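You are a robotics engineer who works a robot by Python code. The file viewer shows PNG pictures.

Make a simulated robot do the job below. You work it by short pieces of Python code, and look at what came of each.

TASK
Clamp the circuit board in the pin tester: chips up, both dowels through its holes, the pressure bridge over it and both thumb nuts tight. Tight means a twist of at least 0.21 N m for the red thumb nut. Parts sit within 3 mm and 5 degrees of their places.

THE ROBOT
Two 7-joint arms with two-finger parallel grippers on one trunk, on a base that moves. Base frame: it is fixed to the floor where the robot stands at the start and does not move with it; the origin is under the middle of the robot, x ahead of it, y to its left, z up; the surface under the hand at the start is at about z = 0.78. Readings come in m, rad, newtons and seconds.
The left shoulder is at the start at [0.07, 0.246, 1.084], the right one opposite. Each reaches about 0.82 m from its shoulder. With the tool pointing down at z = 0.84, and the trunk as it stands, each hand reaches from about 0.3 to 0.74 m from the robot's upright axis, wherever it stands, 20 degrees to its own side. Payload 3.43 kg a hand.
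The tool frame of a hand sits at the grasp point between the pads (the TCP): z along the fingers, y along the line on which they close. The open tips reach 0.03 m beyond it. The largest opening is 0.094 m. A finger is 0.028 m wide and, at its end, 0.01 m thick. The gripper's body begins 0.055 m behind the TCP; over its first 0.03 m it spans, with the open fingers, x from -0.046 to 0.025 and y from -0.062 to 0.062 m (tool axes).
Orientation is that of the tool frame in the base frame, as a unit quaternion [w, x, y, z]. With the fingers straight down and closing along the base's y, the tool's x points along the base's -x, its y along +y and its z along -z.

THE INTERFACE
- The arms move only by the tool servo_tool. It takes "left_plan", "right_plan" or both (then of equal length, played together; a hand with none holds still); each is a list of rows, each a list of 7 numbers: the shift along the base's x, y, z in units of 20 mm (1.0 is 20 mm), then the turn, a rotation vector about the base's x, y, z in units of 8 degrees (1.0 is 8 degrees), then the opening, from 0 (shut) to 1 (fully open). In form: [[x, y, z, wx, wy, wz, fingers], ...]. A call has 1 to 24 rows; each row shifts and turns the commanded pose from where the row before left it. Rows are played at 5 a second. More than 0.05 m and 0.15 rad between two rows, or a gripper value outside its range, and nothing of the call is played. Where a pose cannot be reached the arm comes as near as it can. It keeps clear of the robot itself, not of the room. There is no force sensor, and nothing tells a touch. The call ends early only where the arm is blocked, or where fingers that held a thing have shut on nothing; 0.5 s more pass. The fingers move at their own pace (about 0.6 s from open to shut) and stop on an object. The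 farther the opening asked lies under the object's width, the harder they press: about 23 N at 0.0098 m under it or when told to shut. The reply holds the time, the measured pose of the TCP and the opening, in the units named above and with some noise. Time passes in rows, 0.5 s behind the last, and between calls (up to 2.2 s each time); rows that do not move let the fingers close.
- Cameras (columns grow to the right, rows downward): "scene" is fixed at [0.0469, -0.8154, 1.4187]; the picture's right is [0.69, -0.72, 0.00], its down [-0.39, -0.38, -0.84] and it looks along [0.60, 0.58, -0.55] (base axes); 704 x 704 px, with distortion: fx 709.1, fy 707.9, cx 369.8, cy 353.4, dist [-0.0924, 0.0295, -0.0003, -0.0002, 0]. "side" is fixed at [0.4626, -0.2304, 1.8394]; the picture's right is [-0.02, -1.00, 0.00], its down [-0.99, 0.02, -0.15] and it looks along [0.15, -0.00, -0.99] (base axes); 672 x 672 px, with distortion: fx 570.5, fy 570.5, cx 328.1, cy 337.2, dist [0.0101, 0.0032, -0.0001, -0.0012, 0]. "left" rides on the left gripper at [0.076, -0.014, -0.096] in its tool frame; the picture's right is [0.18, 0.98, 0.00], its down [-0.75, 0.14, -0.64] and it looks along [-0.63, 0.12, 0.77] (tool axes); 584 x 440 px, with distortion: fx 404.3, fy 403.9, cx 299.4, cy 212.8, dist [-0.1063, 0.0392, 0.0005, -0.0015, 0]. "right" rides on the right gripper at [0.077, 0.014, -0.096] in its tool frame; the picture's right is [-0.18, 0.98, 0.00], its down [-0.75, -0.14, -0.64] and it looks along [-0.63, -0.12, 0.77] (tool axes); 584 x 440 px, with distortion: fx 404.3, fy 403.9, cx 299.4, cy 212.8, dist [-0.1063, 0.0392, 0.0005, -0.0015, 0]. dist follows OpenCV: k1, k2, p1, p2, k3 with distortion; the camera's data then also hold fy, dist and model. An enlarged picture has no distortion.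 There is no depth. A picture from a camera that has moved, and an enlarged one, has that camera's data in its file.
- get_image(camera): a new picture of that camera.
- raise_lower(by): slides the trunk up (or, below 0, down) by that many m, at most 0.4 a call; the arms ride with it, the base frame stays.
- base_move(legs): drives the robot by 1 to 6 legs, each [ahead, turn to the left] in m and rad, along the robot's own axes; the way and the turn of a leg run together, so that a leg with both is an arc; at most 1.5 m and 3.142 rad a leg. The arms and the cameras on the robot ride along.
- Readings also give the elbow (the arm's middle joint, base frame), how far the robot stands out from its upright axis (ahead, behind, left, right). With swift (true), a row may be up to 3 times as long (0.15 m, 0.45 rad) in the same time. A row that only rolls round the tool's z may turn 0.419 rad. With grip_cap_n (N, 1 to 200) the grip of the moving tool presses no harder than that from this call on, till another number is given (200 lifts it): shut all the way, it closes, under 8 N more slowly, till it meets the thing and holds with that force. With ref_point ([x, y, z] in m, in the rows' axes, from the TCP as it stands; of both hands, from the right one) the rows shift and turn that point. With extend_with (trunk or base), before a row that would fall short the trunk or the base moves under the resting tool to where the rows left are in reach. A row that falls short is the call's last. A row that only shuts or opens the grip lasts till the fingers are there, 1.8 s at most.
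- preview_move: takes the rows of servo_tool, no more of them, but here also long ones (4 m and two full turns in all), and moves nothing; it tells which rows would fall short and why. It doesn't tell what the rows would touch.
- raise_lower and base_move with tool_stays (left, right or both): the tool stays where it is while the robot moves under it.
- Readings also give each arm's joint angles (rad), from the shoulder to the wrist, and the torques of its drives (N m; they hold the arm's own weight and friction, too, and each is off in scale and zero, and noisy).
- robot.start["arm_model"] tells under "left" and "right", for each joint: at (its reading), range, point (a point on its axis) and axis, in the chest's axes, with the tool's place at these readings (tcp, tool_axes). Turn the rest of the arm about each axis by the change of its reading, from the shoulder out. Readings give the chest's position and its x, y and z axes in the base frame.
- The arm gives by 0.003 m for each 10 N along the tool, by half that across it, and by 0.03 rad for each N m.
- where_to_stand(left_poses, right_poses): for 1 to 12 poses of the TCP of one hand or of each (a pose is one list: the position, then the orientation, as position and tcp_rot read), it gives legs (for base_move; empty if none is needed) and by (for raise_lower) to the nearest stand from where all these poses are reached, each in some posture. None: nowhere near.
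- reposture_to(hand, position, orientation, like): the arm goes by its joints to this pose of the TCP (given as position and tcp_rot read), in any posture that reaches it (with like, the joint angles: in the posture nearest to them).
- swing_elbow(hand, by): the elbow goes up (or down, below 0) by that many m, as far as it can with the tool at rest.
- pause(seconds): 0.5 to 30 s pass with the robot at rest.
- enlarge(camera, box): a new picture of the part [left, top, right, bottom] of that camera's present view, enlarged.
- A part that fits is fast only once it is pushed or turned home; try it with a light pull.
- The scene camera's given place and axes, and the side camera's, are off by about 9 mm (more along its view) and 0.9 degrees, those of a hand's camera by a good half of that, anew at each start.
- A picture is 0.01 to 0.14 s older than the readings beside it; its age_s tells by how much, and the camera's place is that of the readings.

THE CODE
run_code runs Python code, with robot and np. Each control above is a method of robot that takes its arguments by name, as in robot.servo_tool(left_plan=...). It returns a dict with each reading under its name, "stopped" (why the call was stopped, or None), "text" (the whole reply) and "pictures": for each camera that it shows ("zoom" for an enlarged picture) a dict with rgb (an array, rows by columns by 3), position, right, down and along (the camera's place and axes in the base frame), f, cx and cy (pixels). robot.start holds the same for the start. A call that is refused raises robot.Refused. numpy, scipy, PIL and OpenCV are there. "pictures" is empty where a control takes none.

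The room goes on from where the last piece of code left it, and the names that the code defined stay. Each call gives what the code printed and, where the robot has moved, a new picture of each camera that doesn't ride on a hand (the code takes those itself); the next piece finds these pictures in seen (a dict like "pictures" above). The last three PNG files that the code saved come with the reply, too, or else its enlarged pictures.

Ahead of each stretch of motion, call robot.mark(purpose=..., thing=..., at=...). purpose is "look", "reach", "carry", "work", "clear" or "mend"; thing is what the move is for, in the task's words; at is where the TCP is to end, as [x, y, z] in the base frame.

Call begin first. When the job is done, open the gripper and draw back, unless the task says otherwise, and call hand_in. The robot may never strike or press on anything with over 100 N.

Request:
begin()

```text
The code runs in /workdir/runs/start0.
time: 0.0
left_position: [0.5038, 0.1153, 1.0778]
left_tcp_rot: [0.0, 0.001, 1.0, 0.0]
left_opening: 0.094
left_joint angles: [2.538, 0.358, 0.806, 1.546, -0.157, -1.681, 1.253]
left_joint torques: [16.04, 2.2, 6.33, -5.24, 0.03, -0.07, 0.0]
left_elbow: [0.247, 0.3288, 1.2994]
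right_position: [0.382, -0.248, 1.1391]
right_tcp_rot: [0.001, -0.001, 1.0, 0.001]
right_opening: 0.0943
right_joint angles: [2.96, 0.894, 0.723, 1.963, -0.077, -2.066, 1.45]
right_joint torques: [8.17, -5.48, 5.46, -5.56, 0.06, 0.06, -0.06]
right_elbow: [0.128, -0.4613, 1.2717]
trunk travel left (down, up): [-0.664, 0.176]
robot x, y, heading: [0.0005, -0.0024, -0.002]
stands out: [0.559, 0.272, 0.405, 0.54]
chest position: [0.0005, -0.0011, 1.0846]
chest axes: [[1.0, 0.0, -0.0001], [0.0, 1.0, 0.0001], [0.0001, -0.0001, 1.0]]
at 0 s; pictures: scene, side
```

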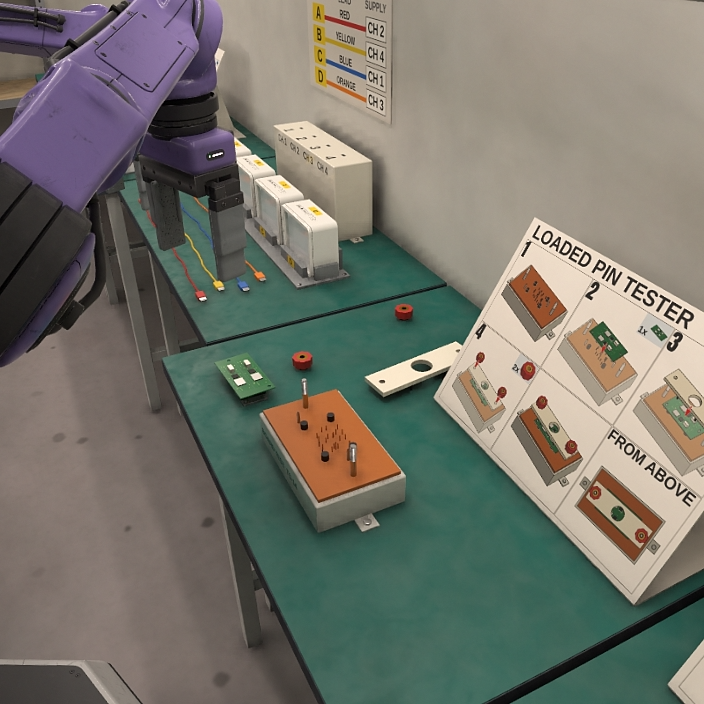

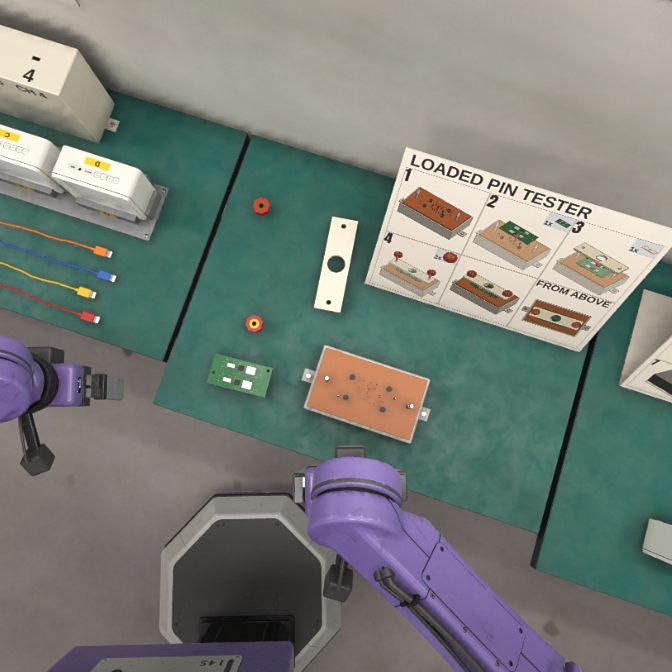

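```python
from PIL import Image
import cv2, json
def save(p,name):
    Image.fromarray(p['rgb']).save(name)
print(robot.start.keys())
print(json.dumps(robot.start['arm_model']))
z1=robot.enlarge(camera='side',box=[360,130,672,370])['pictures']['zoom']; save(z1,'a.png')
z2=robot.enlarge(camera='scene',box=[430,210,704,610])['pictures']['zoom']; save(z2,'b.png')
z3=robot.enlarge(camera='side',box=[295,325,440,460])['pictures']['zoom']; save(z3,'c.png')
print({k:v for k,v in z3.items() if k!='rgb'}, z3['rgb'].shape)
```

```text
dict_keys(['stopped', 'text', 'time', 'left_position', 'left_tcp_rot', 'left_opening', 'left_joint angles', 'left_joint torques', 'left_elbow', 'right_position', 'right_tcp_rot', 'right_opening', 'right_joint angles', 'right_joint torques', 'right_elbow', 'trunk travel left (down, up)', 'robot x, y, heading', 'stands out', 'chest position', 'chest axes', 'pictures', 'arm_model'])
{"left": {"at": [2.53701, 0.35709, 0.80582, 1.54619, -0.15673, -1.68128, 1.25315], "range": [[-1.15192, 2.96706], [-0.40143, 2.56563], [-2.56563, 2.56563], [0.03491, 2.51327], [-2.86234, 2.86234], [-2.86234, 2.86234], [-3.00197, 3.00197]], "point": [[0.0699, 0.1771, 0.0001], [0.0699, 0.2464, 0.0001], [0.1161, 0.2767, 0.067], [0.2452, 0.3275, 0.2178], [0.3381, 0.267, 0.2229], [0.5033, 0.1152, 0.1849], [0.5033, 0.1152, 0.1299]], "axis": [[0.0, -1.0, 0.0001], [-0.8228, 0.0, 0.5683], [-0.5324, -0.3496, -0.7709], [0.4561, 0.6487, -0.6092], [-0.726, 0.6672, 0.1669], [-0.8228, -0.2707, 0.4997], [-0.0006, 0.0002, 1.0]], "slides": [false, false, false, false, false, false, false], "tcp": [0.5034, 0.1152, -0.0051], "tool_axes": [[-1.0, -0.0005, -0.0006], [-0.0004, 1.0, -0.0002], [0.0006, -0.0002, -1.0]]}, "right": {"at": [2.96008, 0.89413, 0.72204, 1.96332, -0.07627, -2.06612, 1.45054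], "range": [[-1.15192, 2.96706], [-0.40143, 2.56563], [-2.56563, 2.56563], [0.03491, 2.51327], [-2.86234, 2.86234], [-2.86234, 2.86234], [-3.00197, 3.00197]], "point": [[0.0699, -0.177, 0.0001], [0.0699, -0.2462, 0.0001], [0.0797, -0.3139, 0.0536], [0.1272, -0.4597, 0.1894], [0.2173, -0.4035, 0.2221], [0.3821, -0.2487, 0.2465], [0.3822, -0.2487, 0.1915]], "axis": [[0.0, -1.0, 0.0001], [0.9836, 0.0, -0.1804], [0.113, -0.7797, 0.6159], [-0.5445, 0.4699, 0.6947], [0.7247, 0.6806, 0.1076], [0.8605, -0.1024, -0.4991], [0.0013, 0.0007, -1.0]], "slides": [false, false, false, false, false, false, false], "tcp": [0.3824, -0.2486, 0.0565], "tool_axes": [[-1.0, -0.0015, -0.0013], [-0.0015, 1.0, 0.0007], [0.0013, 0.0007, -1.0]]}}
{'position': array([ 0.4626, -0.2304,  1.8394]), 'right': array([-0.0184, -0.9998,  0.    ]), 'down': array([-0.9885,  0.0182, -0.1502]), 'along': array([ 0.1502, -0.0028, -0.9886]), 'f': 2643.1, 'cx': 153.3, 'cy': 79.8, 'age_s': 0.044} (672, 672, 3)
at 0 s; pictures: a.png, b.png, c.png
```

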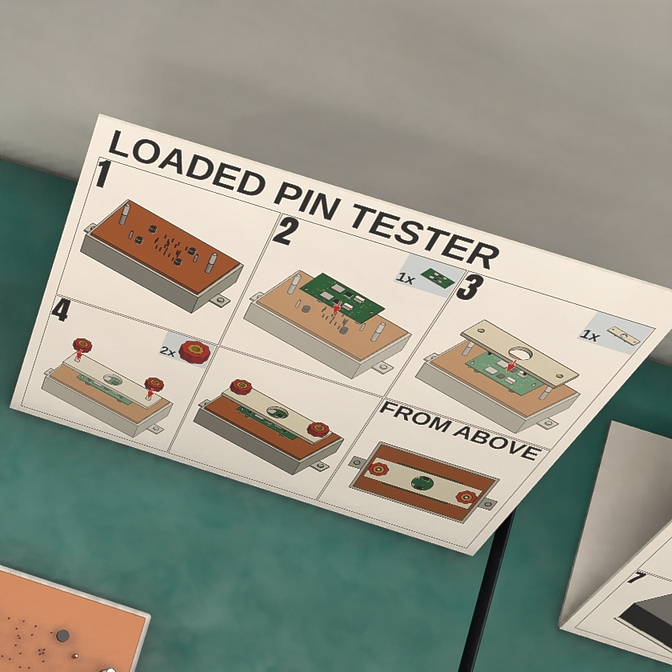

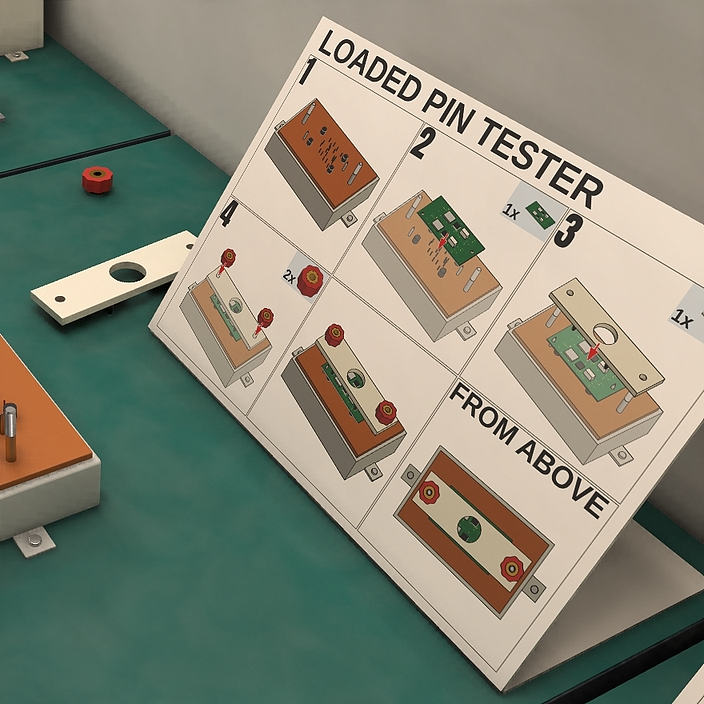

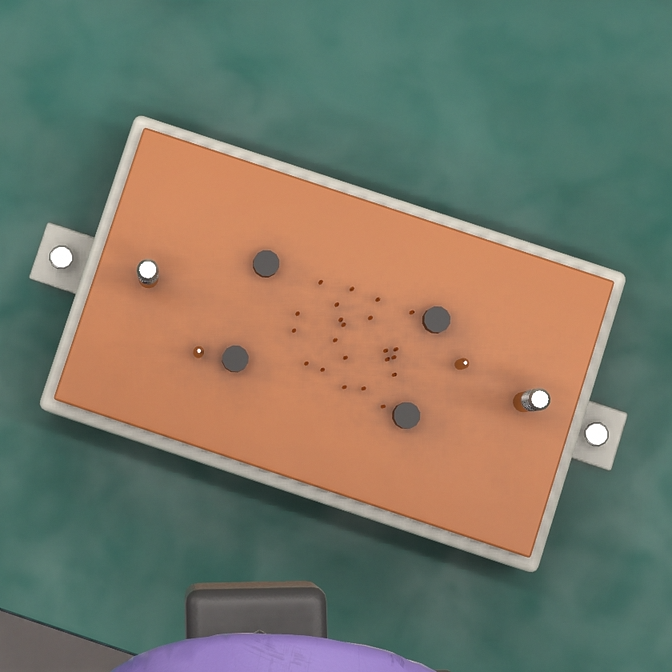

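```python
zb=robot.enlarge(camera='side',box=[185,305,297,417])['pictures']['zoom']; save(zb,'a.png')
sb=robot.enlarge(camera='scene',box=[205,315,325,435])['pictures']['zoom']; save(sb,'b.png')
st=robot.enlarge(camera='scene',box=[255,365,415,535])['pictures']['zoom']; save(st,'c.png')
```

```text
at 0 s; pictures: a.png, b.png, c.png
```

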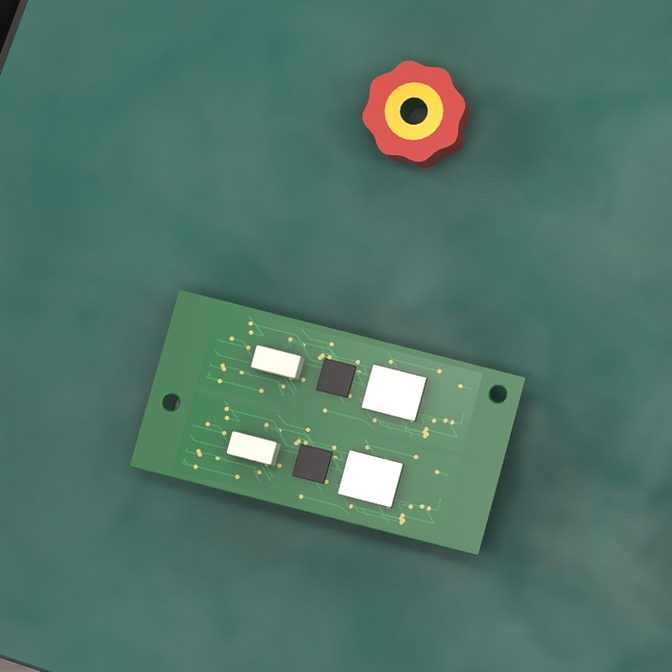

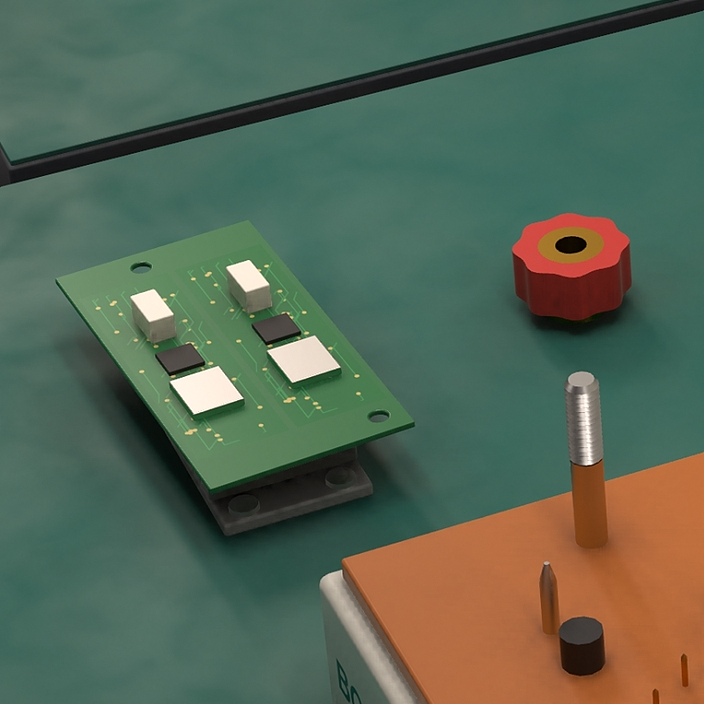

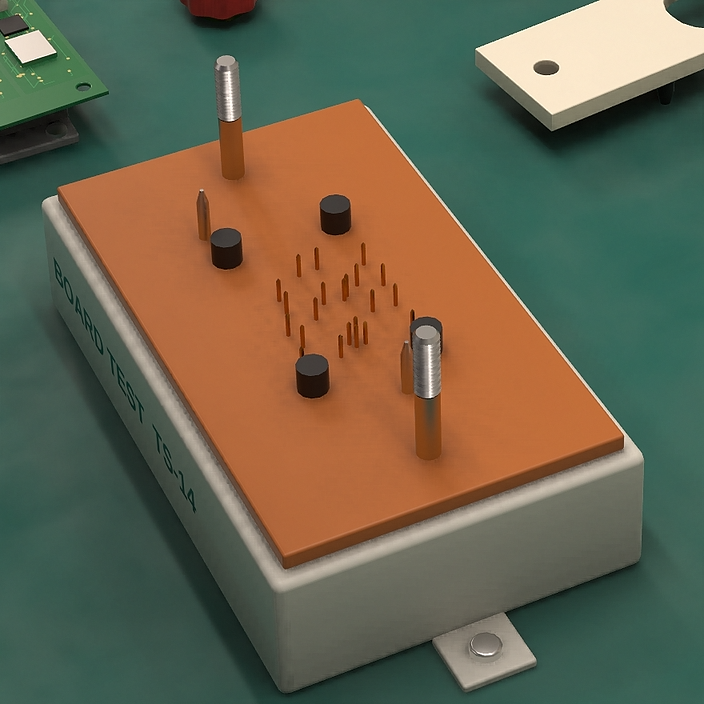

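```python
zr=robot.enlarge(camera='side',box=[240,190,380,335])['pictures']['zoom']; save(zr,'a.png')
sr=robot.enlarge(camera='scene',box=[350,290,470,410])['pictures']['zoom']; save(sr,'b.png')
z=robot.enlarge(camera='side',box=[465,180,580,295])['pictures']['zoom']; save(z,'c.png')
```

```text
at 0 s; pictures: a.png, b.png, c.png
```

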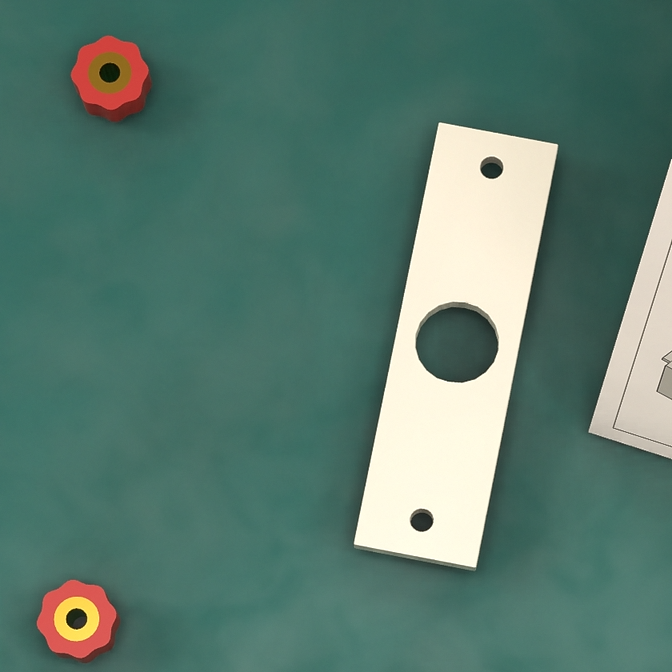

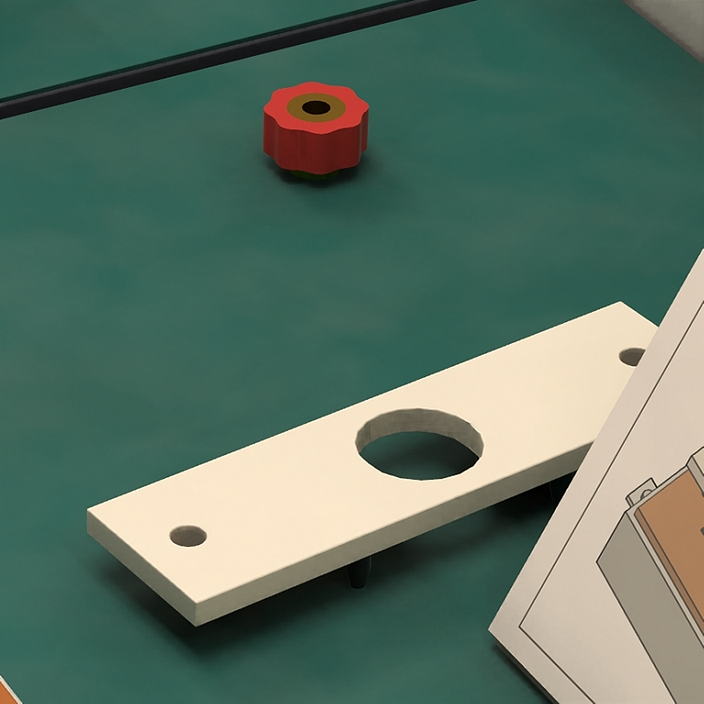

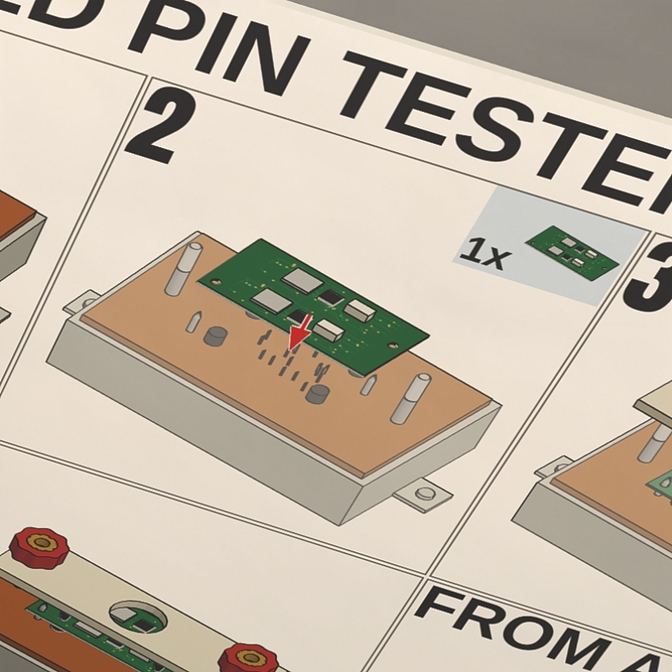

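```python
l0=robot.get_image(camera='left')['pictures']['left']; save(l0,'a.png')
r0=robot.get_image(camera='right')['pictures']['right']; save(r0,'b.png')
print({k:v for k,v in r0.items() if k!='rgb'})
print({k:v for k,v in l0.items() if k!='rgb'})
```

```text
{'position': array([ 0.3052, -0.2365,  1.2365]), 'right': array([1.826e-01, 9.832e-01, 1.000e-04]), 'down': array([ 0.7532, -0.14  ,  0.6428]), 'along': array([ 0.6319, -0.1173, -0.7661]), 'f': 404.3, 'cx': 299.4, 'cy': 212.8, 'fy': 403.9, 'dist': array([-0.1063,  0.0392,  0.0005, -0.0015,  0.    ]), 'model': 'radial', 'age_s': 0.039}
{'position': array([0.4266, 0.1007, 1.1767]), 'right': array([-1.857e-01,  9.826e-01,  4.000e-04]), 'down': array([0.7541, 0.1422, 0.6412]), 'along': array([ 0.63  ,  0.1193, -0.7674]), 'f': 404.3, 'cx': 299.4, 'cy': 212.8, 'fy': 403.9, 'dist': array([-0.1063,  0.0392,  0.0005, -0.0015,  0.    ]), 'model': 'radial', 'age_s': 0.015}
at 0 s; pictures: a.png, b.png
```

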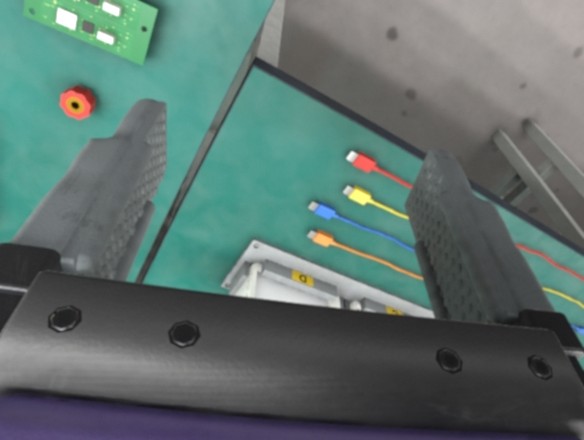

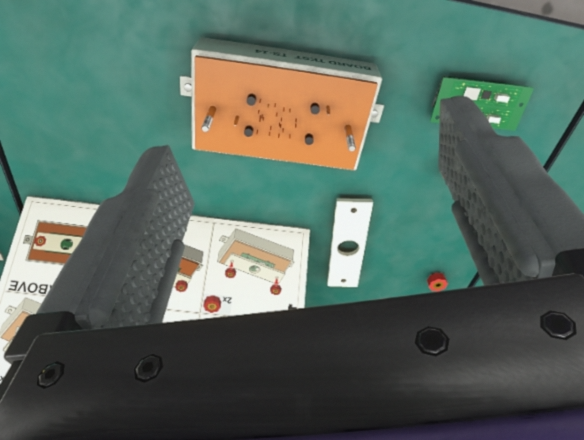

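```python
rt=robot.enlarge(camera='right',box=[175,25,390,187])['pictures']['zoom']; save(rt,'a.png')
rb=robot.enlarge(camera='right',box=[305,180,465,300])['pictures']['zoom']; save(rb,'b.png')
lb=robot.enlarge(camera='left',box=[5,0,185,135])['pictures']['zoom']; save(lb,'c.png')
for p in (rt,rb,lb): print({k:v for k,v in p.items() if k!='rgb'},p['rgb'].shape)
```

```text
{'position': array([ 0.3052, -0.2365,  1.2365]), 'right': array([1.826e-01, 9.832e-01, 1.000e-04]), 'down': array([ 0.7532, -0.14  ,  0.6428]), 'along': array([ 0.6319, -0.1173, -0.7661]), 'f': 1064.6, 'cx': 337.5, 'cy': 510.7, 'age_s': 0.039} (443, 584, 3)
{'position': array([ 0.3052, -0.2365,  1.2365]), 'right': array([1.826e-01, 9.832e-01, 1.000e-04]), 'down': array([ 0.7532, -0.14  ,  0.6428]), 'along': array([ 0.6319, -0.1173, -0.7661]), 'f': 1438.9, 'cx': -20.0, 'cy': 122.2, 'age_s': 0.039} (443, 584, 3)
{'position': array([0.4266, 0.1007, 1.1767]), 'right': array([-1.857e-01,  9.826e-01,  4.000e-04]), 'down': array([0.7541, 0.1422, 0.6412]), 'along': array([ 0.63  ,  0.1193, -0.7674]), 'f': 1193.1, 'cx': 925.2, 'cy': 673.2, 'age_s': 0.015} (443, 584, 3)
at 0 s; pictures: a.png, b.png, c.png
```

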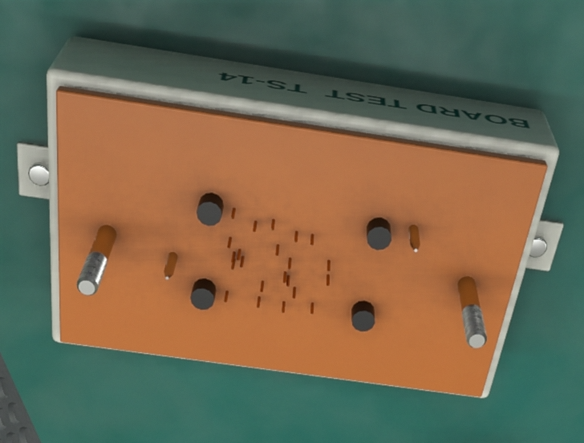

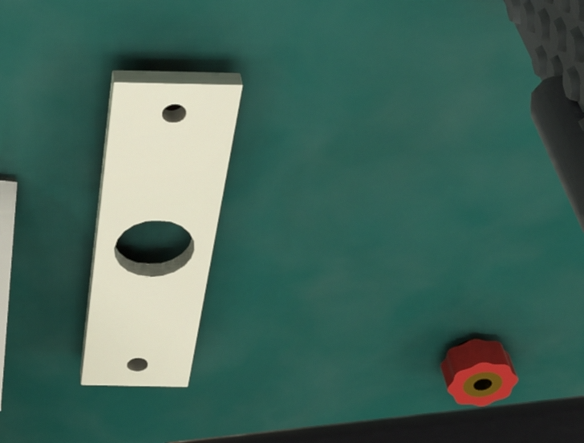

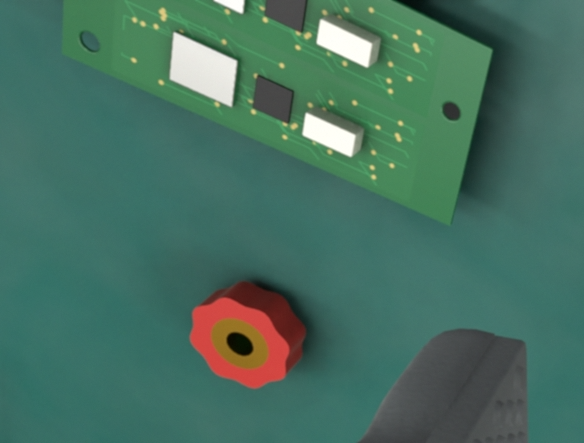

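```python
rbd=robot.enlarge(camera='right',box=[425,60,545,150])['pictures']['zoom']; save(rbd,'a.png')
st2=robot.enlarge(camera='scene',box=[270,370,388,488])['pictures']['zoom']; save(st2,'b.png')
zt2=robot.enlarge(camera='side',box=[312,338,424,450])['pictures']['zoom']; save(zt2,'c.png')
```

```text
at 0 s; pictures: a.png, b.png, c.png
```

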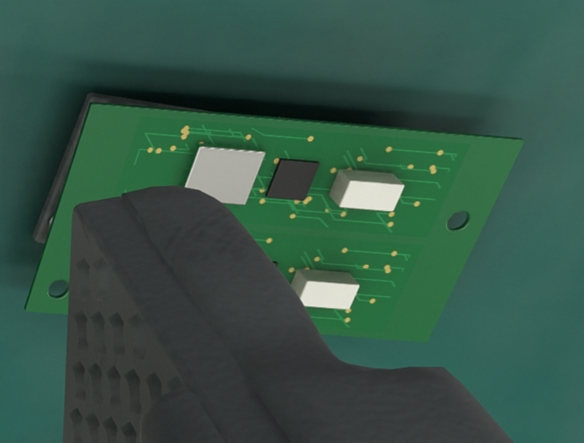

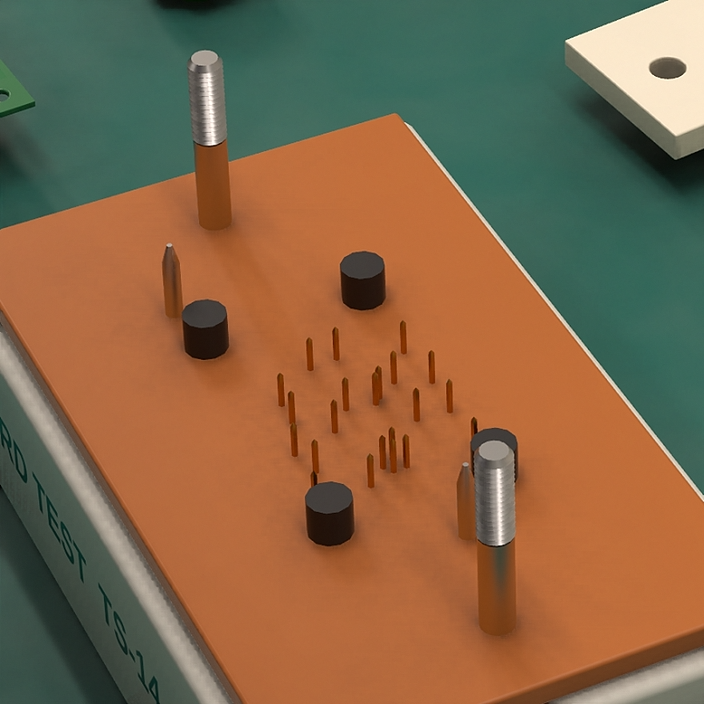

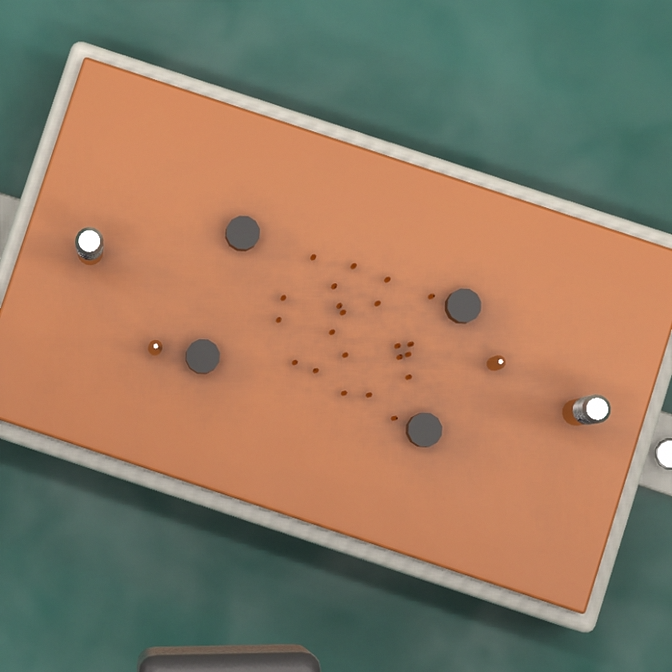

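```python
from scipy.spatial.transform import Rotation as Rot
from scipy.optimize import least_squares
np.set_printoptions(precision=4,suppress=True,linewidth=150)
OBS=[]
def add(cam,p,**kw):
    for k,v in kw.items(): OBS.append((cam,p,k,np.array(v,float)))
add('side',z3,pFL=(145,128),pFR=(614,282),pNL=(55,398),pNR=(530,556),boltL=(61,257),boltR=(596,434))
add('side',zt2,studL=(89,240.5),studR=(597,408),dowL=(155.5,346),dowR=(500.5,361.5),sup1=(242.5,232.5),sup2=(463.5,305.5),sup3=(202.5,356),sup4=(424.5,429.5))
add('scene',st,pFL=(360,99),pFR=(624,435),pNL=(58,186),pNR=(286,557),boltR=(487,643))
add('scene',st2,studL=(205,58),studR=(494,450),dowL=(169.5,245),dowR=(465,465),sup1=(362.5,265),sup3=(205,313),sup4=(329.5,498),sup2=(494,443))
add('right',rt,pNR=(58,92),pNL=(546,165),pFL=(483,397),pFR=(60,342),studR=(87,287),studL=(477,340.5),dowR=(167,277),dowL=(416,250),sup4=(209,214),sup2=(202,299),sup3=(379,238.5),sup1=(363,321),boltR=(39,175),boltL=(539,246))
add('side',zb,bFL=(180,291),bFR=(525,378),bNL=(131,465),bNR=(478,554),hL=(171,402),hR=(497.5,394),nut1=(413.5,111))
add('scene',sb,bFL=(247,220),bFR=(415,423),bNL=(55,278),bNR=(212,492),hL=(141,267.5),hR=(378.5,416),nut1=(571,245))
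add('left',lb,bFL=(451,225),bFR=(61,53),bNL=(493,49),hL=(451.5,111),hR=(90,41),nut1=(239.5,343.5))
add('right',rbd,bNL=(524,140),bNR=(92,105),bFR=(24,309),bFL=(428,342),hL=(458,220.5),hR=(58,289))
add('side',zr,gFL=(439,123),gFR=(558,144),gNR=(476,567),gNL=(354,545),ghF=(492,167.5),ghN=(421.5,520.5),gC=(457,342),nut2=(109.5,72.5))
add('scene',sr,gNL=(87,509),gNR=(196,602),gFL=(620,301),ghN=(188,536),gC=(420,444),nut2=(316,107.5))
add('right',rb,gNR=(112,82),gNL=(243,85),gFL=(188,386),gFR=(81,384),ghN=(174,113.5),ghF=(137,364.5),gC=(154,248.5),nut2=(482.5,384.5))
def camR(p):
    R=np.array([p['right'],p['down'],p['along']]).T
    U,_,Vt=np.linalg.svd(R); return U@Vt
def campose(p,c):
    R=camR(p); return p['position']+R@c[:3], R@Rot.from_rotvec(c[3:6]).as_matrix()
def proj(p,c,X):
    t,R=campose(p,c); q=(np.asarray(X)-t)@R
    return np.stack([p['f']*q[...,0]/q[...,2]+p['cx'],p['f']*q[...,1]/q[...,2]+p['cy']],-1)
def ray(p,c,uv):
    t,R=campose(p,c); d=R@np.array([(uv[0]-p['cx'])/p['f'],(uv[1]-p['cy'])/p['f'],1]); return t,d/np.linalg.norm(d)
def tri(rs):
    A=sum(np.eye(3)-np.outer(d,d) for t,d in rs); b=sum((np.eye(3)-np.outer(d,d))@t for t,d in rs); return np.linalg.solve(A,b)
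def onz(p,c,uv,z):
    t,d=ray(p,c,uv); return t+d*(z-t[2])/d[2]
cams=['side','scene','left','right']
names=sorted({o[2] for o in OBS})
P0={n:tri([ray(p,np.zeros(6),uv) for c,p,k,uv in OBS if k==n]) for n in names}
levels=[['pFL','pFR','pNL','pNR'],['studL','studR'],['dowL','dowR'],['sup1','sup2','sup3','sup4'],['bFL','bFR','bNL','bNR','hL','hR'],['gFL','gFR','gNL','gNR','ghF','ghN','gC'],['nut1','nut2'],['boltL','boltR']]
def unpack(x):
    C={c:x[6*i:6*i+6] for i,c in enumerate(cams)}
    P={n:x[24+3*i:27+3*i] for i,n in enumerate(names)}
    return C,P
def res(x):
    C,P=unpack(x); r=[]
    for c,p,k,uv in OBS: r+=list((proj(p,C[c],P[k])-uv)/1.0)
    for c in cams:
        s=1 if c in('side','scene') else .55
        r+=list(C[c][:3]/(np.array([.005,.005,.008])*s))+list(C[c][3:]/(0.009*s))
    for L in levels:
        zz=np.array([P[n][2] for n in L]); r+=list((zz-zz.mean())/0.0001)
    return np.array(r)
x0=np.concatenate([np.zeros(24)]+[P0[n] for n in names])
s=least_squares(res,x0,x_scale=0.001)
C,P=unpack(s.x)
print(s.cost,len(s.fun))
for c in cams: print(c,C[c])
for n in names: print(n,P[n],P0[n])
for c,p,k,uv in OBS:
    e=proj(p,C[c],P[k])-uv
    if np.abs(e).max()>1.3: print(c,k,e)
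D=lambda a,b:np.linalg.norm(P[a]-P[b])
for a,b in [('studL','studR'),('ghF','ghN'),('dowL','dowR'),('hL','hR'),('bFL','bFR'),('bFL','bNL'),('gFL','gFR'),('gFL','gNL')]:
    d=P[a]-P[b]; print(a,b,D(a,b),np.degrees(np.arctan2(d[1],d[0])))
cov=np.linalg.inv(s.jac.T@s.jac); print(np.sqrt(np.diag(cov))[24:30])
```

```text
27.6255114601975 231
side [-0.0005  0.0031 -0.0021 -0.0071 -0.0053  0.0008]
scene [-0.0042  0.0018 -0.0059  0.0001  0.0006  0.0031]
left [-0.0007 -0.0001  0.0012  0.0004  0.0035 -0.0041]
right [ 0.0005  0.0018  0.0027 -0.0002 -0.0029 -0.0009]
bFL [ 0.5836 -0.0192  0.8022] [ 0.5875 -0.0205  0.8001]
bFR [ 0.5547 -0.1251  0.8022] [ 0.5584 -0.1268  0.8001]
bNL [ 0.5304 -0.0047  0.8022] [ 0.534 -0.006  0.8  ]
bNR [ 0.5016 -0.1104  0.8021] [ 0.5073 -0.1109  0.798 ]
boltL [ 0.5407 -0.1885  0.7873] [ 0.553  -0.1887  0.7596]
boltR [ 0.4673 -0.3995  0.7873] [ 0.4726 -0.4018  0.785 ]
dowL [ 0.5001 -0.2423  0.8511] [ 0.5059 -0.2437  0.8475]
dowR [ 0.4937 -0.3413  0.8511] [ 0.4993 -0.3435  0.8481]
gC [ 0.7481 -0.2448  0.8021] [ 0.7562 -0.2457  0.798 ]
gFL [ 0.8406 -0.2392  0.8021] [ 0.8493 -0.2398  0.7983]
gFR [ 0.8305 -0.2877  0.8021] [ 0.848  -0.2914  0.7858]
gNL [ 0.6657 -0.2019  0.8021] [ 0.673  -0.2025  0.7979]
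gNR [ 0.6554 -0.2504  0.8021] [ 0.6625 -0.2517  0.7984]
ghF [ 0.8212 -0.2605  0.8021] [ 0.8379 -0.2634  0.7865]
ghN [ 0.675  -0.2291  0.8021] [ 0.6824 -0.23    0.798 ]
hL [ 0.5495 -0.0171  0.8022] [ 0.5532 -0.0183  0.7999]
hR [ 0.5501 -0.1164  0.8022] [ 0.5536 -0.1182  0.8003]
nut1 [ 0.6379 -0.0908  0.8009] [ 0.6434 -0.0944  0.7991]
nut2 [ 0.8653 -0.1043  0.8009] [ 0.8739 -0.1039  0.7972]
pFL [ 0.5868 -0.2234  0.8318] [ 0.5936 -0.2242  0.8274]
pFR [ 0.5242 -0.4012  0.8319] [ 0.5299 -0.4037  0.8296]
pNL [ 0.484  -0.1876  0.8318] [ 0.4893 -0.1889  0.8288]
pNR [ 0.422  -0.3653  0.8318] [ 0.427  -0.3675  0.8291]
studL [ 0.5288 -0.2239  0.8778] [ 0.535  -0.225   0.8737]
studR [ 0.4794 -0.3647  0.8779] [ 0.4847 -0.367   0.8751]
sup1 [ 0.5331 -0.2686  0.8412] [ 0.5392 -0.2702  0.8374]
sup2 [ 0.5106 -0.3324  0.8412] [ 0.5164 -0.3345  0.8381]
sup3 [ 0.4975 -0.2561  0.8412] [ 0.5031 -0.2577  0.8377]
sup4 [ 0.475  -0.32    0.8412] [ 0.4805 -0.322   0.8381]
scene pNL [-0.0535  1.4422]
right pFL [-1.9338 -0.0161]
scene bNR [-0.3323 -2.0751]
right gNR [1.5182 0.2487]
studL studR 0.14918455875957612 70.64130027197585
ghF ghN 0.14953094708769507 -12.126465511060745
dowL dowR 0.09923404105129484 86.27328851412004
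hL hR 0.09937767835682162 90.36836373912026
bFL bFR 0.10979864119949444 74.72970696740641
bFL bNL 0.0551752618246867 -15.159792755987976
gFL gFR 0.04950017085174247 78.25268543789822
gFL gNL 0.1788659970275226 -12.049513632162954
[0.0031 0.0023 0.004  0.0029 0.0021 0.004 ]
at 0 s; pictures: none, as the robot has not moved
```

```python
R0=np.diag([-1.,1,-1])
def Ryaw(deg): return Rot.from_euler('z',deg,degrees=True).as_matrix()@R0
def quat(R):
    q=Rot.from_matrix(R).as_quat(); return [q[3],q[0],q[1],q[2]]
def Rq(q): return Rot.from_quat([q[1],q[2],q[3],q[0]]).as_matrix()
def pose(p,y): return [float(a) for a in list(p)+quat(Ryaw(y))]
poses=[pose((.5426,-.0648,.826),75),pose((.504,-.294,.867),-109.4),pose((.748,-.245,.818),-12),pose((.638,-.091,.817),0),pose((.865,-.104,.817),0),pose((.529,-.224,.9),0),pose((.479,-.365,.9),0)]
print(robot.where_to_stand(left_poses=poses)['text'])
print(robot.where_to_stand(right_poses=poses)['text'])
def longrows(p0,y0,wps):
    rows=[];p=np.array(p0);y=y0
    for q,yy in wps:
        q=np.array(q); rows.append([float(a) for a in list((q-p)/.02)+[0,0,(yy-y)/8,1]]); p=q;y=yy
    return rows
for ys in [(75,250.6),(75,-109.4),(255,70.6),(-105,70.6)]:
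    r=robot.preview_move(right_plan=longrows(robot.start['right_position'],0,[((.5426,-.0648,.92),ys[0]),((.5426,-.0648,.826),ys[0]),((.5426,-.0648,.93),ys[0]),((.504,-.294,.93),ys[1]),((.504,-.294,.867),ys[1])]))
    print(ys,r['text'])
print(r.keys())
r=robot.get_image(camera='left'); print(r['text'])
z=robot.enlarge(camera='scene',box=[120,140,270,290])['pictures']['zoom']; save(z,'a.png'); sfing=z
z=robot.enlarge(camera='side',box=[0,320,160,480])['pictures']['zoom']; save(z,'b.png'); zfing=z
```

```text
legs: [[0.0, -0.785], [0.3182, 0.0], [0.0, 0.524]]
by: 0.1
legs: [[0.0, 0.588], [0.2704, 0.0], [0.0, -0.588]]
by: 0.0
(75, 250.6) every row is in reach
(75, -109.4) every row is in reach
(255, 70.6) every row is in reach
(-105, 70.6) every row is in reach
dict_keys(['stopped', 'text', 'every row is in reach', 'pictures'])
taken
at 0 s; pictures: scene, side, a.png, b.png
```

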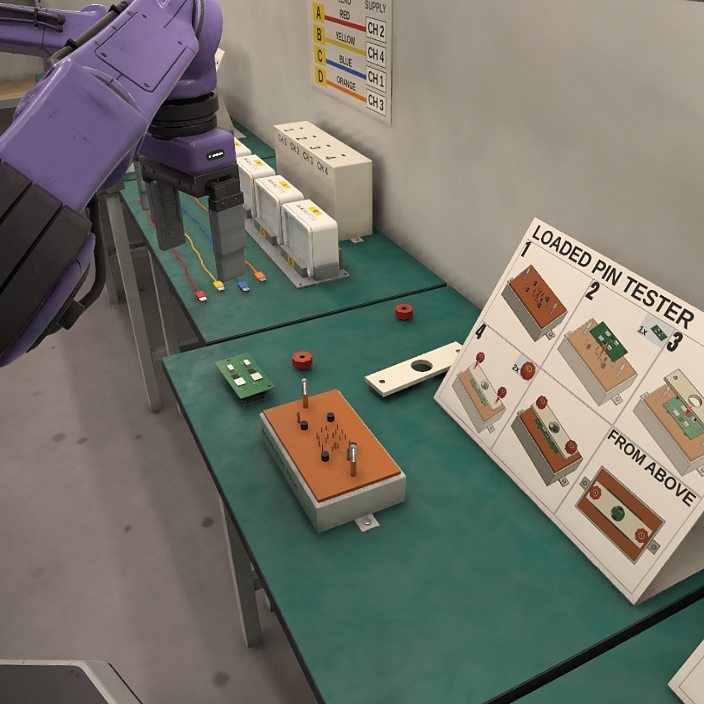

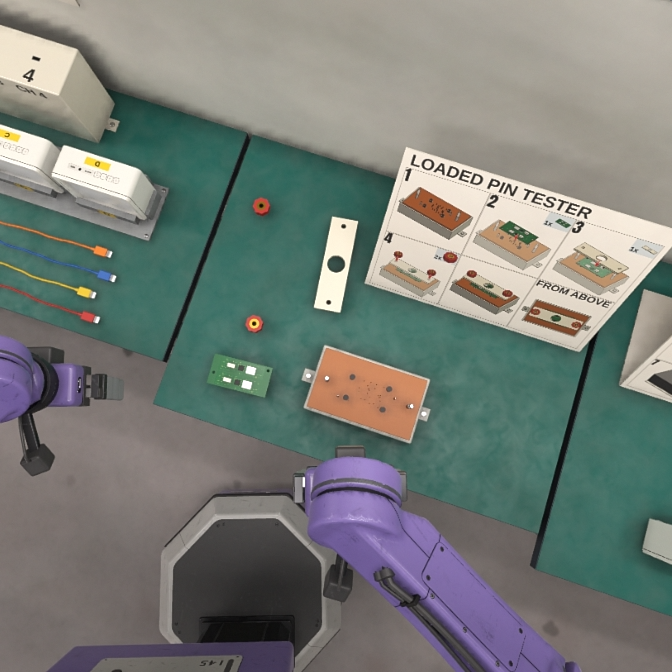

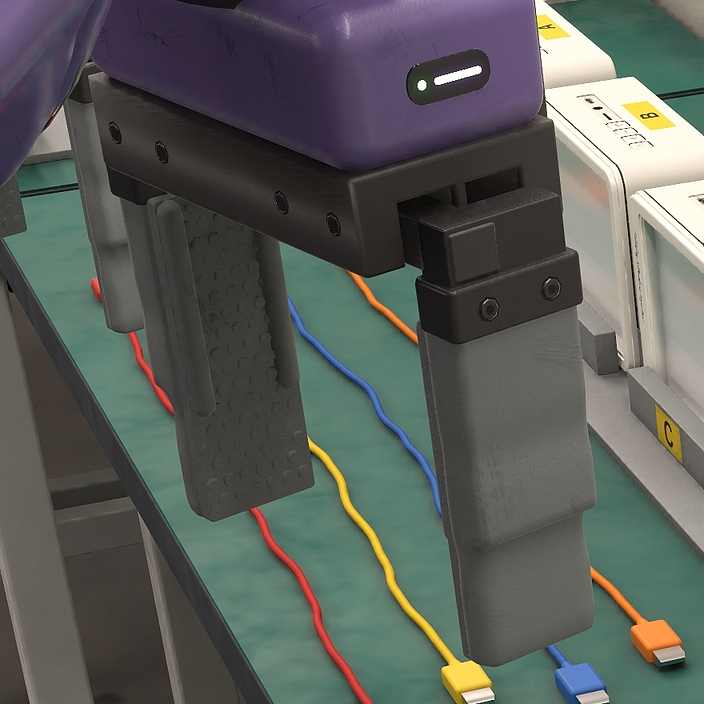

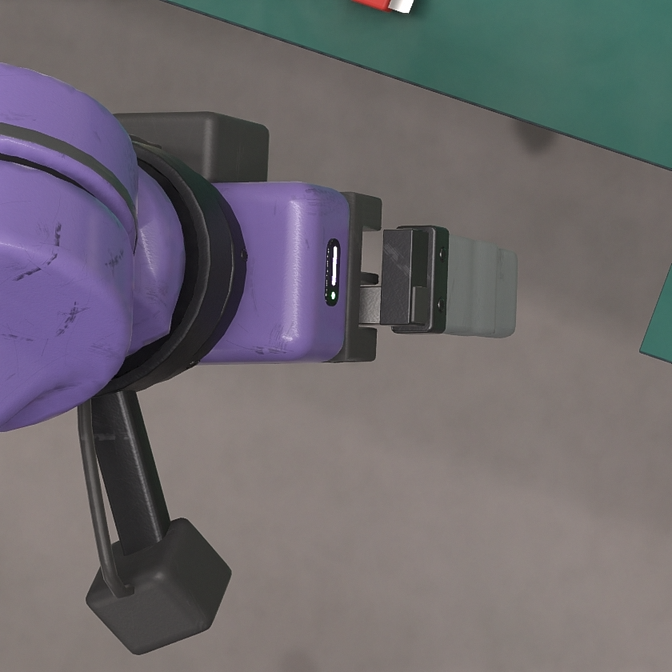

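```python
AM=robot.start['arm_model']
def fk(h,q):
    m=AM[h]; R=np.eye(3); t=np.zeros(3); pts=[]
    for i in range(7):
        p=np.array(m['point'][i]); a=np.array(m['axis'][i]); a/=np.linalg.norm(a)
        pts.append(R@p+t)
        Ri=Rot.from_rotvec(a*(q[i]-m['at'][i])).as_matrix()
        t=t+R@(p-Ri@p); R=R@Ri
    return R@np.array(m['tcp'])+t, R@np.array(m['tool_axes']).T, np.array(pts)
def ik(h,p,R,q0,w=0.02):
    q0=np.array(q0)
    def f(q):
        a,b,_=fk(h,q); return np.concatenate([(a-p)*10,Rot.from_matrix(b@R.T).as_rotvec()*3,(q-q0)[:6]*w])
    s=least_squares(f,q0); return s.x,np.linalg.norm(s.fun[:3])/10
def track(h,base,wps,q=None,p0=None,y0=0):
    bx,by,th,bz=base; Rb=Rot.from_euler('z',th).as_matrix(); o=np.array([bx,by,bz])
    q=np.array(AM[h]['at']) if q is None else np.array(q); p=fk(h,q)[0]; y=y0
    for nm,pw,yw in wps:
        pt=Rb.T@(np.array(pw)-o); yt=yw-np.degrees(th)
        for a in np.linspace(0,1,7)[1:]:
            q,e=ik(h,p+(pt-p)*a,Ryaw(y+(yt-y)*a),q)
        p=pt;y=yt; pts=fk(h,q)[2]
        print(nm,np.round(q,2),'err %.3f'%e,'sw %.3f'%np.linalg.norm(pts[5]-pts[1]),'elbow',np.round(Rb@pts[3]+o,2))
pts=fk('left',AM['left']['at'])[2]; print(np.linalg.norm(pts[3]-pts[1]),np.linalg.norm(pts[5]-pts[3]))
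B=(.5426,-.0648,.826);T=(.504,-.294,.867);G=(.748,-.245,.818);N1=(.638,-.091,.817);N2=(.865,-.104,.817);SL=(.529,-.224,.9);SR=(.479,-.365,.9)
print('right at start'); track('right',(0,0,0,1.084),[('B',B,75),('T',T,250.6),('N1',N1,90),('SL',SL,90),('SR',SR,90)])
def arc(L,th): return (L*np.sin(th)/th,L*(1-np.cos(th))/th,th,1.084)
for L,th in [(.16,-.55),(.14,-.75)]:
    print('left',arc(L,th)); track('left',arc(L,th),[('B',B,-105),('T',T,-289.4),('G',G,-192),('T',T,-109.4),('N1',N1,-100),('SL',SL,-100),('N2',N2,-100),('SR',SR,-100)])
print('right fwd'); track('right',(.2,0,0,1.084),[('B',B,75),('T',T,250.6),('G',G,168),('T',T,70.6),('N1',N1,90),('SL',SL,90),('N2',N2,90),('SR',SR,90)])
```

```text
0.2910336578473356 0.33581142029418837
right at start
B [ 1.97  0.2   0.81  1.43 -0.67 -1.2  -0.07] err 0.000 sw 0.511 elbow [ 0.34 -0.28  1.18]
T [ 2.32  0.78  0.51  1.79 -0.77 -1.23 -3.43] err 0.000 sw 0.438 elbow [ 0.24 -0.44  1.21]
N1 [ 1.76  0.06  0.8   0.84 -0.48 -1.39 -0.61] err 0.000 sw 0.594 elbow [ 0.36 -0.24  1.12]
SL [ 2.26  0.61  0.66  1.69 -0.65 -1.31 -0.52] err 0.000 sw 0.460 elbow [ 0.28 -0.4   1.22]
SR [ 2.53  1.    0.39  1.84 -0.78 -1.41 -0.69] err 0.000 sw 0.426 elbow [ 0.19 -0.48  1.2 ]
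left (np.float64(0.15205446659800995), np.float64(-0.04290195721905289), -0.55, 1.084)
B [ 2.4   0.68  0.49  2.38 -1.15 -0.96  0.27] err 0.000 sw 0.289 elbow [0.58 0.18 1.24]
T [ 2.13  0.07  0.95  1.71 -0.68 -1.18 -2.89] err 0.000 sw 0.456 elbow [ 0.56 -0.01  1.22]
G [ 1.87  0.23  0.75  1.13 -0.56 -1.28 -1.84] err 0.000 sw 0.559 elbow [0.6  0.02 1.15]
T [ 2.12  0.08  0.96  1.71 -0.69 -1.19  0.26] err 0.000 sw 0.456 elbow [ 0.56 -0.01  1.22]
N1 [ 2.27  0.66  0.52  2.04 -0.98 -1.01  0.04] err 0.000 sw 0.379 elbow [0.6  0.17 1.22]
SL [ 2.28  0.3   0.89  1.95 -0.68 -1.19  0.37] err 0.000 sw 0.402 elbow [0.57 0.07 1.25]
N2 [ 1.85  0.47  0.65  0.97 -0.48 -1.32 -0.62] err 0.000 sw 0.580 elbow [0.62 0.09 1.13]
SR [ 2.08 -0.12  1.04  1.41 -0.53 -1.36  0.43] err 0.000 sw 0.515 elbow [ 0.53 -0.05  1.21]
left (np.float64(0.12723923520435573), np.float64(-0.05008474447688677), -0.75, 1.084)
B [ 2.75  1.07  0.06  2.51 -1.27 -1.15  0.29] err 0.000 sw 0.255 elbow [0.58 0.21 1.2 ]
T [ 2.21  0.36  0.81  1.92 -0.76 -1.13 -2.83] err 0.000 sw 0.409 elbow [ 0.57 -0.02  1.23]
G [ 2.01  0.55  0.61  1.36 -0.64 -1.19 -1.83] err 0.000 sw 0.524 elbow [0.62 0.02 1.17]
T [ 2.21  0.36  0.81  1.92 -0.77 -1.14  0.32] err 0.000 sw 0.409 elbow [ 0.58 -0.02  1.23]
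N1 [ 2.54  1.    0.21  2.16 -1.1  -1.1   0.07] err 0.000 sw 0.348 elbow [0.59 0.18 1.2 ]
SL [ 2.42  0.58  0.69  2.13 -0.75 -1.18  0.41] err 0.000 sw 0.357 elbow [0.58 0.06 1.26]
N2 [ 2.02  0.78  0.46  1.15 -0.54 -1.25 -0.65] err 0.000 sw 0.557 elbow [0.63 0.09 1.15]
SR [ 2.18  0.17  0.91  1.66 -0.58 -1.26  0.47] err 0.000 sw 0.467 elbow [ 0.54 -0.07  1.23]
right fwd
B [ 2.14  0.38  0.86  2.21 -1.08 -1.06  0.55] err 0.000 sw 0.334 elbow [ 0.51 -0.33  1.22]
T [ 3.13  1.01 -0.2   2.56 -1.07 -1.17 -3.17] err 0.000 sw 0.240 elbow [ 0.3  -0.49  1.23]
G [ 2.11  0.53  0.54  1.57 -0.68 -1.08 -2.05] err 0.000 sw 0.484 elbow [ 0.5  -0.38  1.2 ]
T [ 3.09  0.86 -0.18  2.56 -1.03 -1.01 -0.12] err 0.000 sw 0.240 elbow [ 0.31 -0.47  1.27]
N1 [ 2.2   0.28  0.66  1.93 -0.83 -0.92 -0.17] err 0.000 sw 0.407 elbow [ 0.51 -0.31  1.23]
SL [ 2.86  0.75  0.27  2.49 -0.82 -1.06 -0.29] err 0.000 sw 0.260 elbow [ 0.36 -0.44  1.29]
N2 [ 1.67 -0.04  0.71  0.55 -0.31 -1.49 -0.73] err 0.000 sw 0.617 elbow [ 0.56 -0.21  1.09]
SR [ 3.39  0.58 -0.55  2.56 -0.74 -0.91 -1.02] err 0.000 sw 0.241 elbow [ 0.24 -0.42  1.32]
at 0 s; pictures: none, as the robot has not moved
```

```python
CMD={h:dict(p=np.array(robot.start[h+'_position']),yaw=0.,g=1.) for h in('left','right')}
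LOG=[]; LAST=robot.start
def bez(ctrl,n=200):
    from scipy.special import comb
    c=np.array(ctrl,float); k=len(c)-1; t=np.linspace(0,1,n)[:,None]
    return sum(comb(k,i)*t**i*(1-t)**(k-i)*c[i] for i in range(k+1))
def mkrows(path,g0,g1,vp=.035,vr=8.3,ramp=2,gspan=(0,.8)):
    d=np.diff(path,axis=0); cost=np.maximum(np.linalg.norm(d[:,:3],axis=1)/vp,np.abs(d[:,3])/vr)+1e-9
    S=np.concatenate([[0],np.cumsum(cost)]); n=1
    while True:
        w=np.minimum(1,np.minimum(np.arange(1,n+1),np.arange(n,0,-1))/(ramp+1))
        if w.sum()>=S[-1]: break
        n+=1
    s=np.concatenate([[0],np.cumsum(w)])/w.sum()*S[-1]
    Q=np.stack([np.interp(s,S,path[:,j]) for j in range(4)],1); d=np.diff(Q,axis=0)
    a=np.clip((np.arange(1,n+1)/n-gspan[0])/(gspan[1]-gspan[0]),0,1)
    return [[float(x) for x in (*(d[i,:3]/.02),0,0,d[i,3]/8,g0+(g1-g0)*a[i])] for i in range(n)]
def yawof(R): return np.degrees(np.arctan2(-R[1,0],-R[0,0]))
def report(h,r):
    R=Rq(r[h+'_tcp_rot'])
    print('t',r['time'],'stop',r['stopped'],'| pos',np.array(r[h+'_position']),'cmd',CMD[h]['p'],'yaw %.2f cmd %.2f'%(yawof(R),CMD[h]['yaw']),'z-axis',R[:2,2],'open',r[h+'_opening'])
    print('   q',np.array(r[h+'_joint angles']),'tau',np.array(r[h+'_joint torques']),'chest',np.array(r['chest position']))
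def play(h,rows,quiet=False,**kw):
    global LAST
    r=robot.servo_tool(**{h+'_plan':rows},**kw); a=np.array(rows)
    CMD[h]['p']=CMD[h]['p']+a[:,:3].sum(0)*.02; CMD[h]['yaw']+=a[:,5].sum()*8; CMD[h]['g']=a[-1,6]
    LAST=r; LOG.append((h,dict(CMD[h]),{k:v for k,v in r.items() if k!='pictures'}))
    if not quiet: report(h,r)
    if r['stopped']: print(r['text'])
    return r
def plan(h,ctrl,g=None,**kw):
    c=CMD[h]; return mkrows(bez([[*c['p'],c['yaw']]]+[list(x) for x in ctrl]),c['g'],c['g'] if g is None else g,**kw)
def zoom(cam,box,name=None):
    p=robot.enlarge(camera=cam,box=[int(round(b)) for b in box])['pictures']['zoom']; p['k']=len(LOG); p['cam']=cam
    if name: save(p,name)
    return p
rf0=zoom('right',[0,0,584,440])
rfa=zoom('right',[110,130,230,220]); rfb=zoom('right',[410,80,530,170])
Bc=np.mean([P[n] for n in('bFL','bFR','bNL','bNR')],0); print(Bc)
rows=plan('right',[[Bc[0],Bc[1],1.0,74.8],[Bc[0],Bc[1],.875,74.8]],g=.8); print(len(rows))
print(robot.preview_move(right_plan=rows)['text'])
robot.mark(purpose='reach',thing='circuit board',at=[float(Bc[0]),float(Bc[1]),.826])
r=play('right',rows); print(r['text'])
r1=zoom('right',[0,0,584,440],'a.png'); print({k:v for k,v in r1.items() if k!='rgb'})
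s1=zoom('scene',[185,285,325,425],'b.png')
```

```text
[ 0.5426 -0.0649  0.8022]
14
every row is in reach
t 3.4 stop None | pos [ 0.5414 -0.0645  0.8771] cmd [ 0.5426 -0.0649  0.875 ] yaw 75.05 cmd 74.80 z-axis [ 0.0012 -0.0016] open 0.077
   q [ 1.77   0.384  1.262  1.452 -0.866 -1.635  0.197] tau [18.22  0.24  7.78 -1.79 -0.1   0.14 -0.02] chest [ 0.0005 -0.0009  1.0846]
time: 3.4
left_position: [0.504, 0.1154, 1.0777]
left_tcp_rot: [0.0, 0.001, 1.0, 0.0]
left_opening: 0.094
left_joint angles: [2.536, 0.356, 0.806, 1.546, -0.157, -1.681, 1.253]
left_joint torques: [15.64, 1.68, 6.13, -5.36, 0.12, 0.01, 0.08]
left_elbow: [0.247, 0.3288, 1.2994]
right_position: [0.5414, -0.0645, 0.8771]
right_tcp_rot: [0.0, -0.609, 0.793, -0.001]
right_opening: 0.077
right_joint angles: [1.77, 0.384, 1.262, 1.452, -0.866, -1.635, 0.197]
right_joint torques: [18.22, 0.24, 7.78, -1.79, -0.1, 0.14, -0.02]
right_elbow: [0.3456, -0.3303, 1.1313]
right joints allow a turn about the tool's z of: [3.665, -3.491]
trunk travel left (down, up): [-0.664, 0.176]
robot x, y, heading: [0.0005, -0.0024, -0.002]
stands out: [0.599, 0.272, 0.405, 0.403]
chest position: [0.0005, -0.0009, 1.0846]
chest axes: [[1.0, 0.0, -0.0001], [0.0, 1.0, -0.0001], [0.0001, 0.0001, 1.0]]
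{'position': array([ 0.508 , -0.1356,  0.9747]), 'right': array([-0.9024,  0.4309, -0.0002]), 'down': array([0.3311, 0.6936, 0.6397]), 'along': array([ 0.2758,  0.5772, -0.7686]), 'f': 378.0, 'cx': 298.2, 'cy': 214.2, 'age_s': 0.042, 'k': 1, 'cam': 'right'}
at 3 s; pictures: scene, side, a.png, b.png
```

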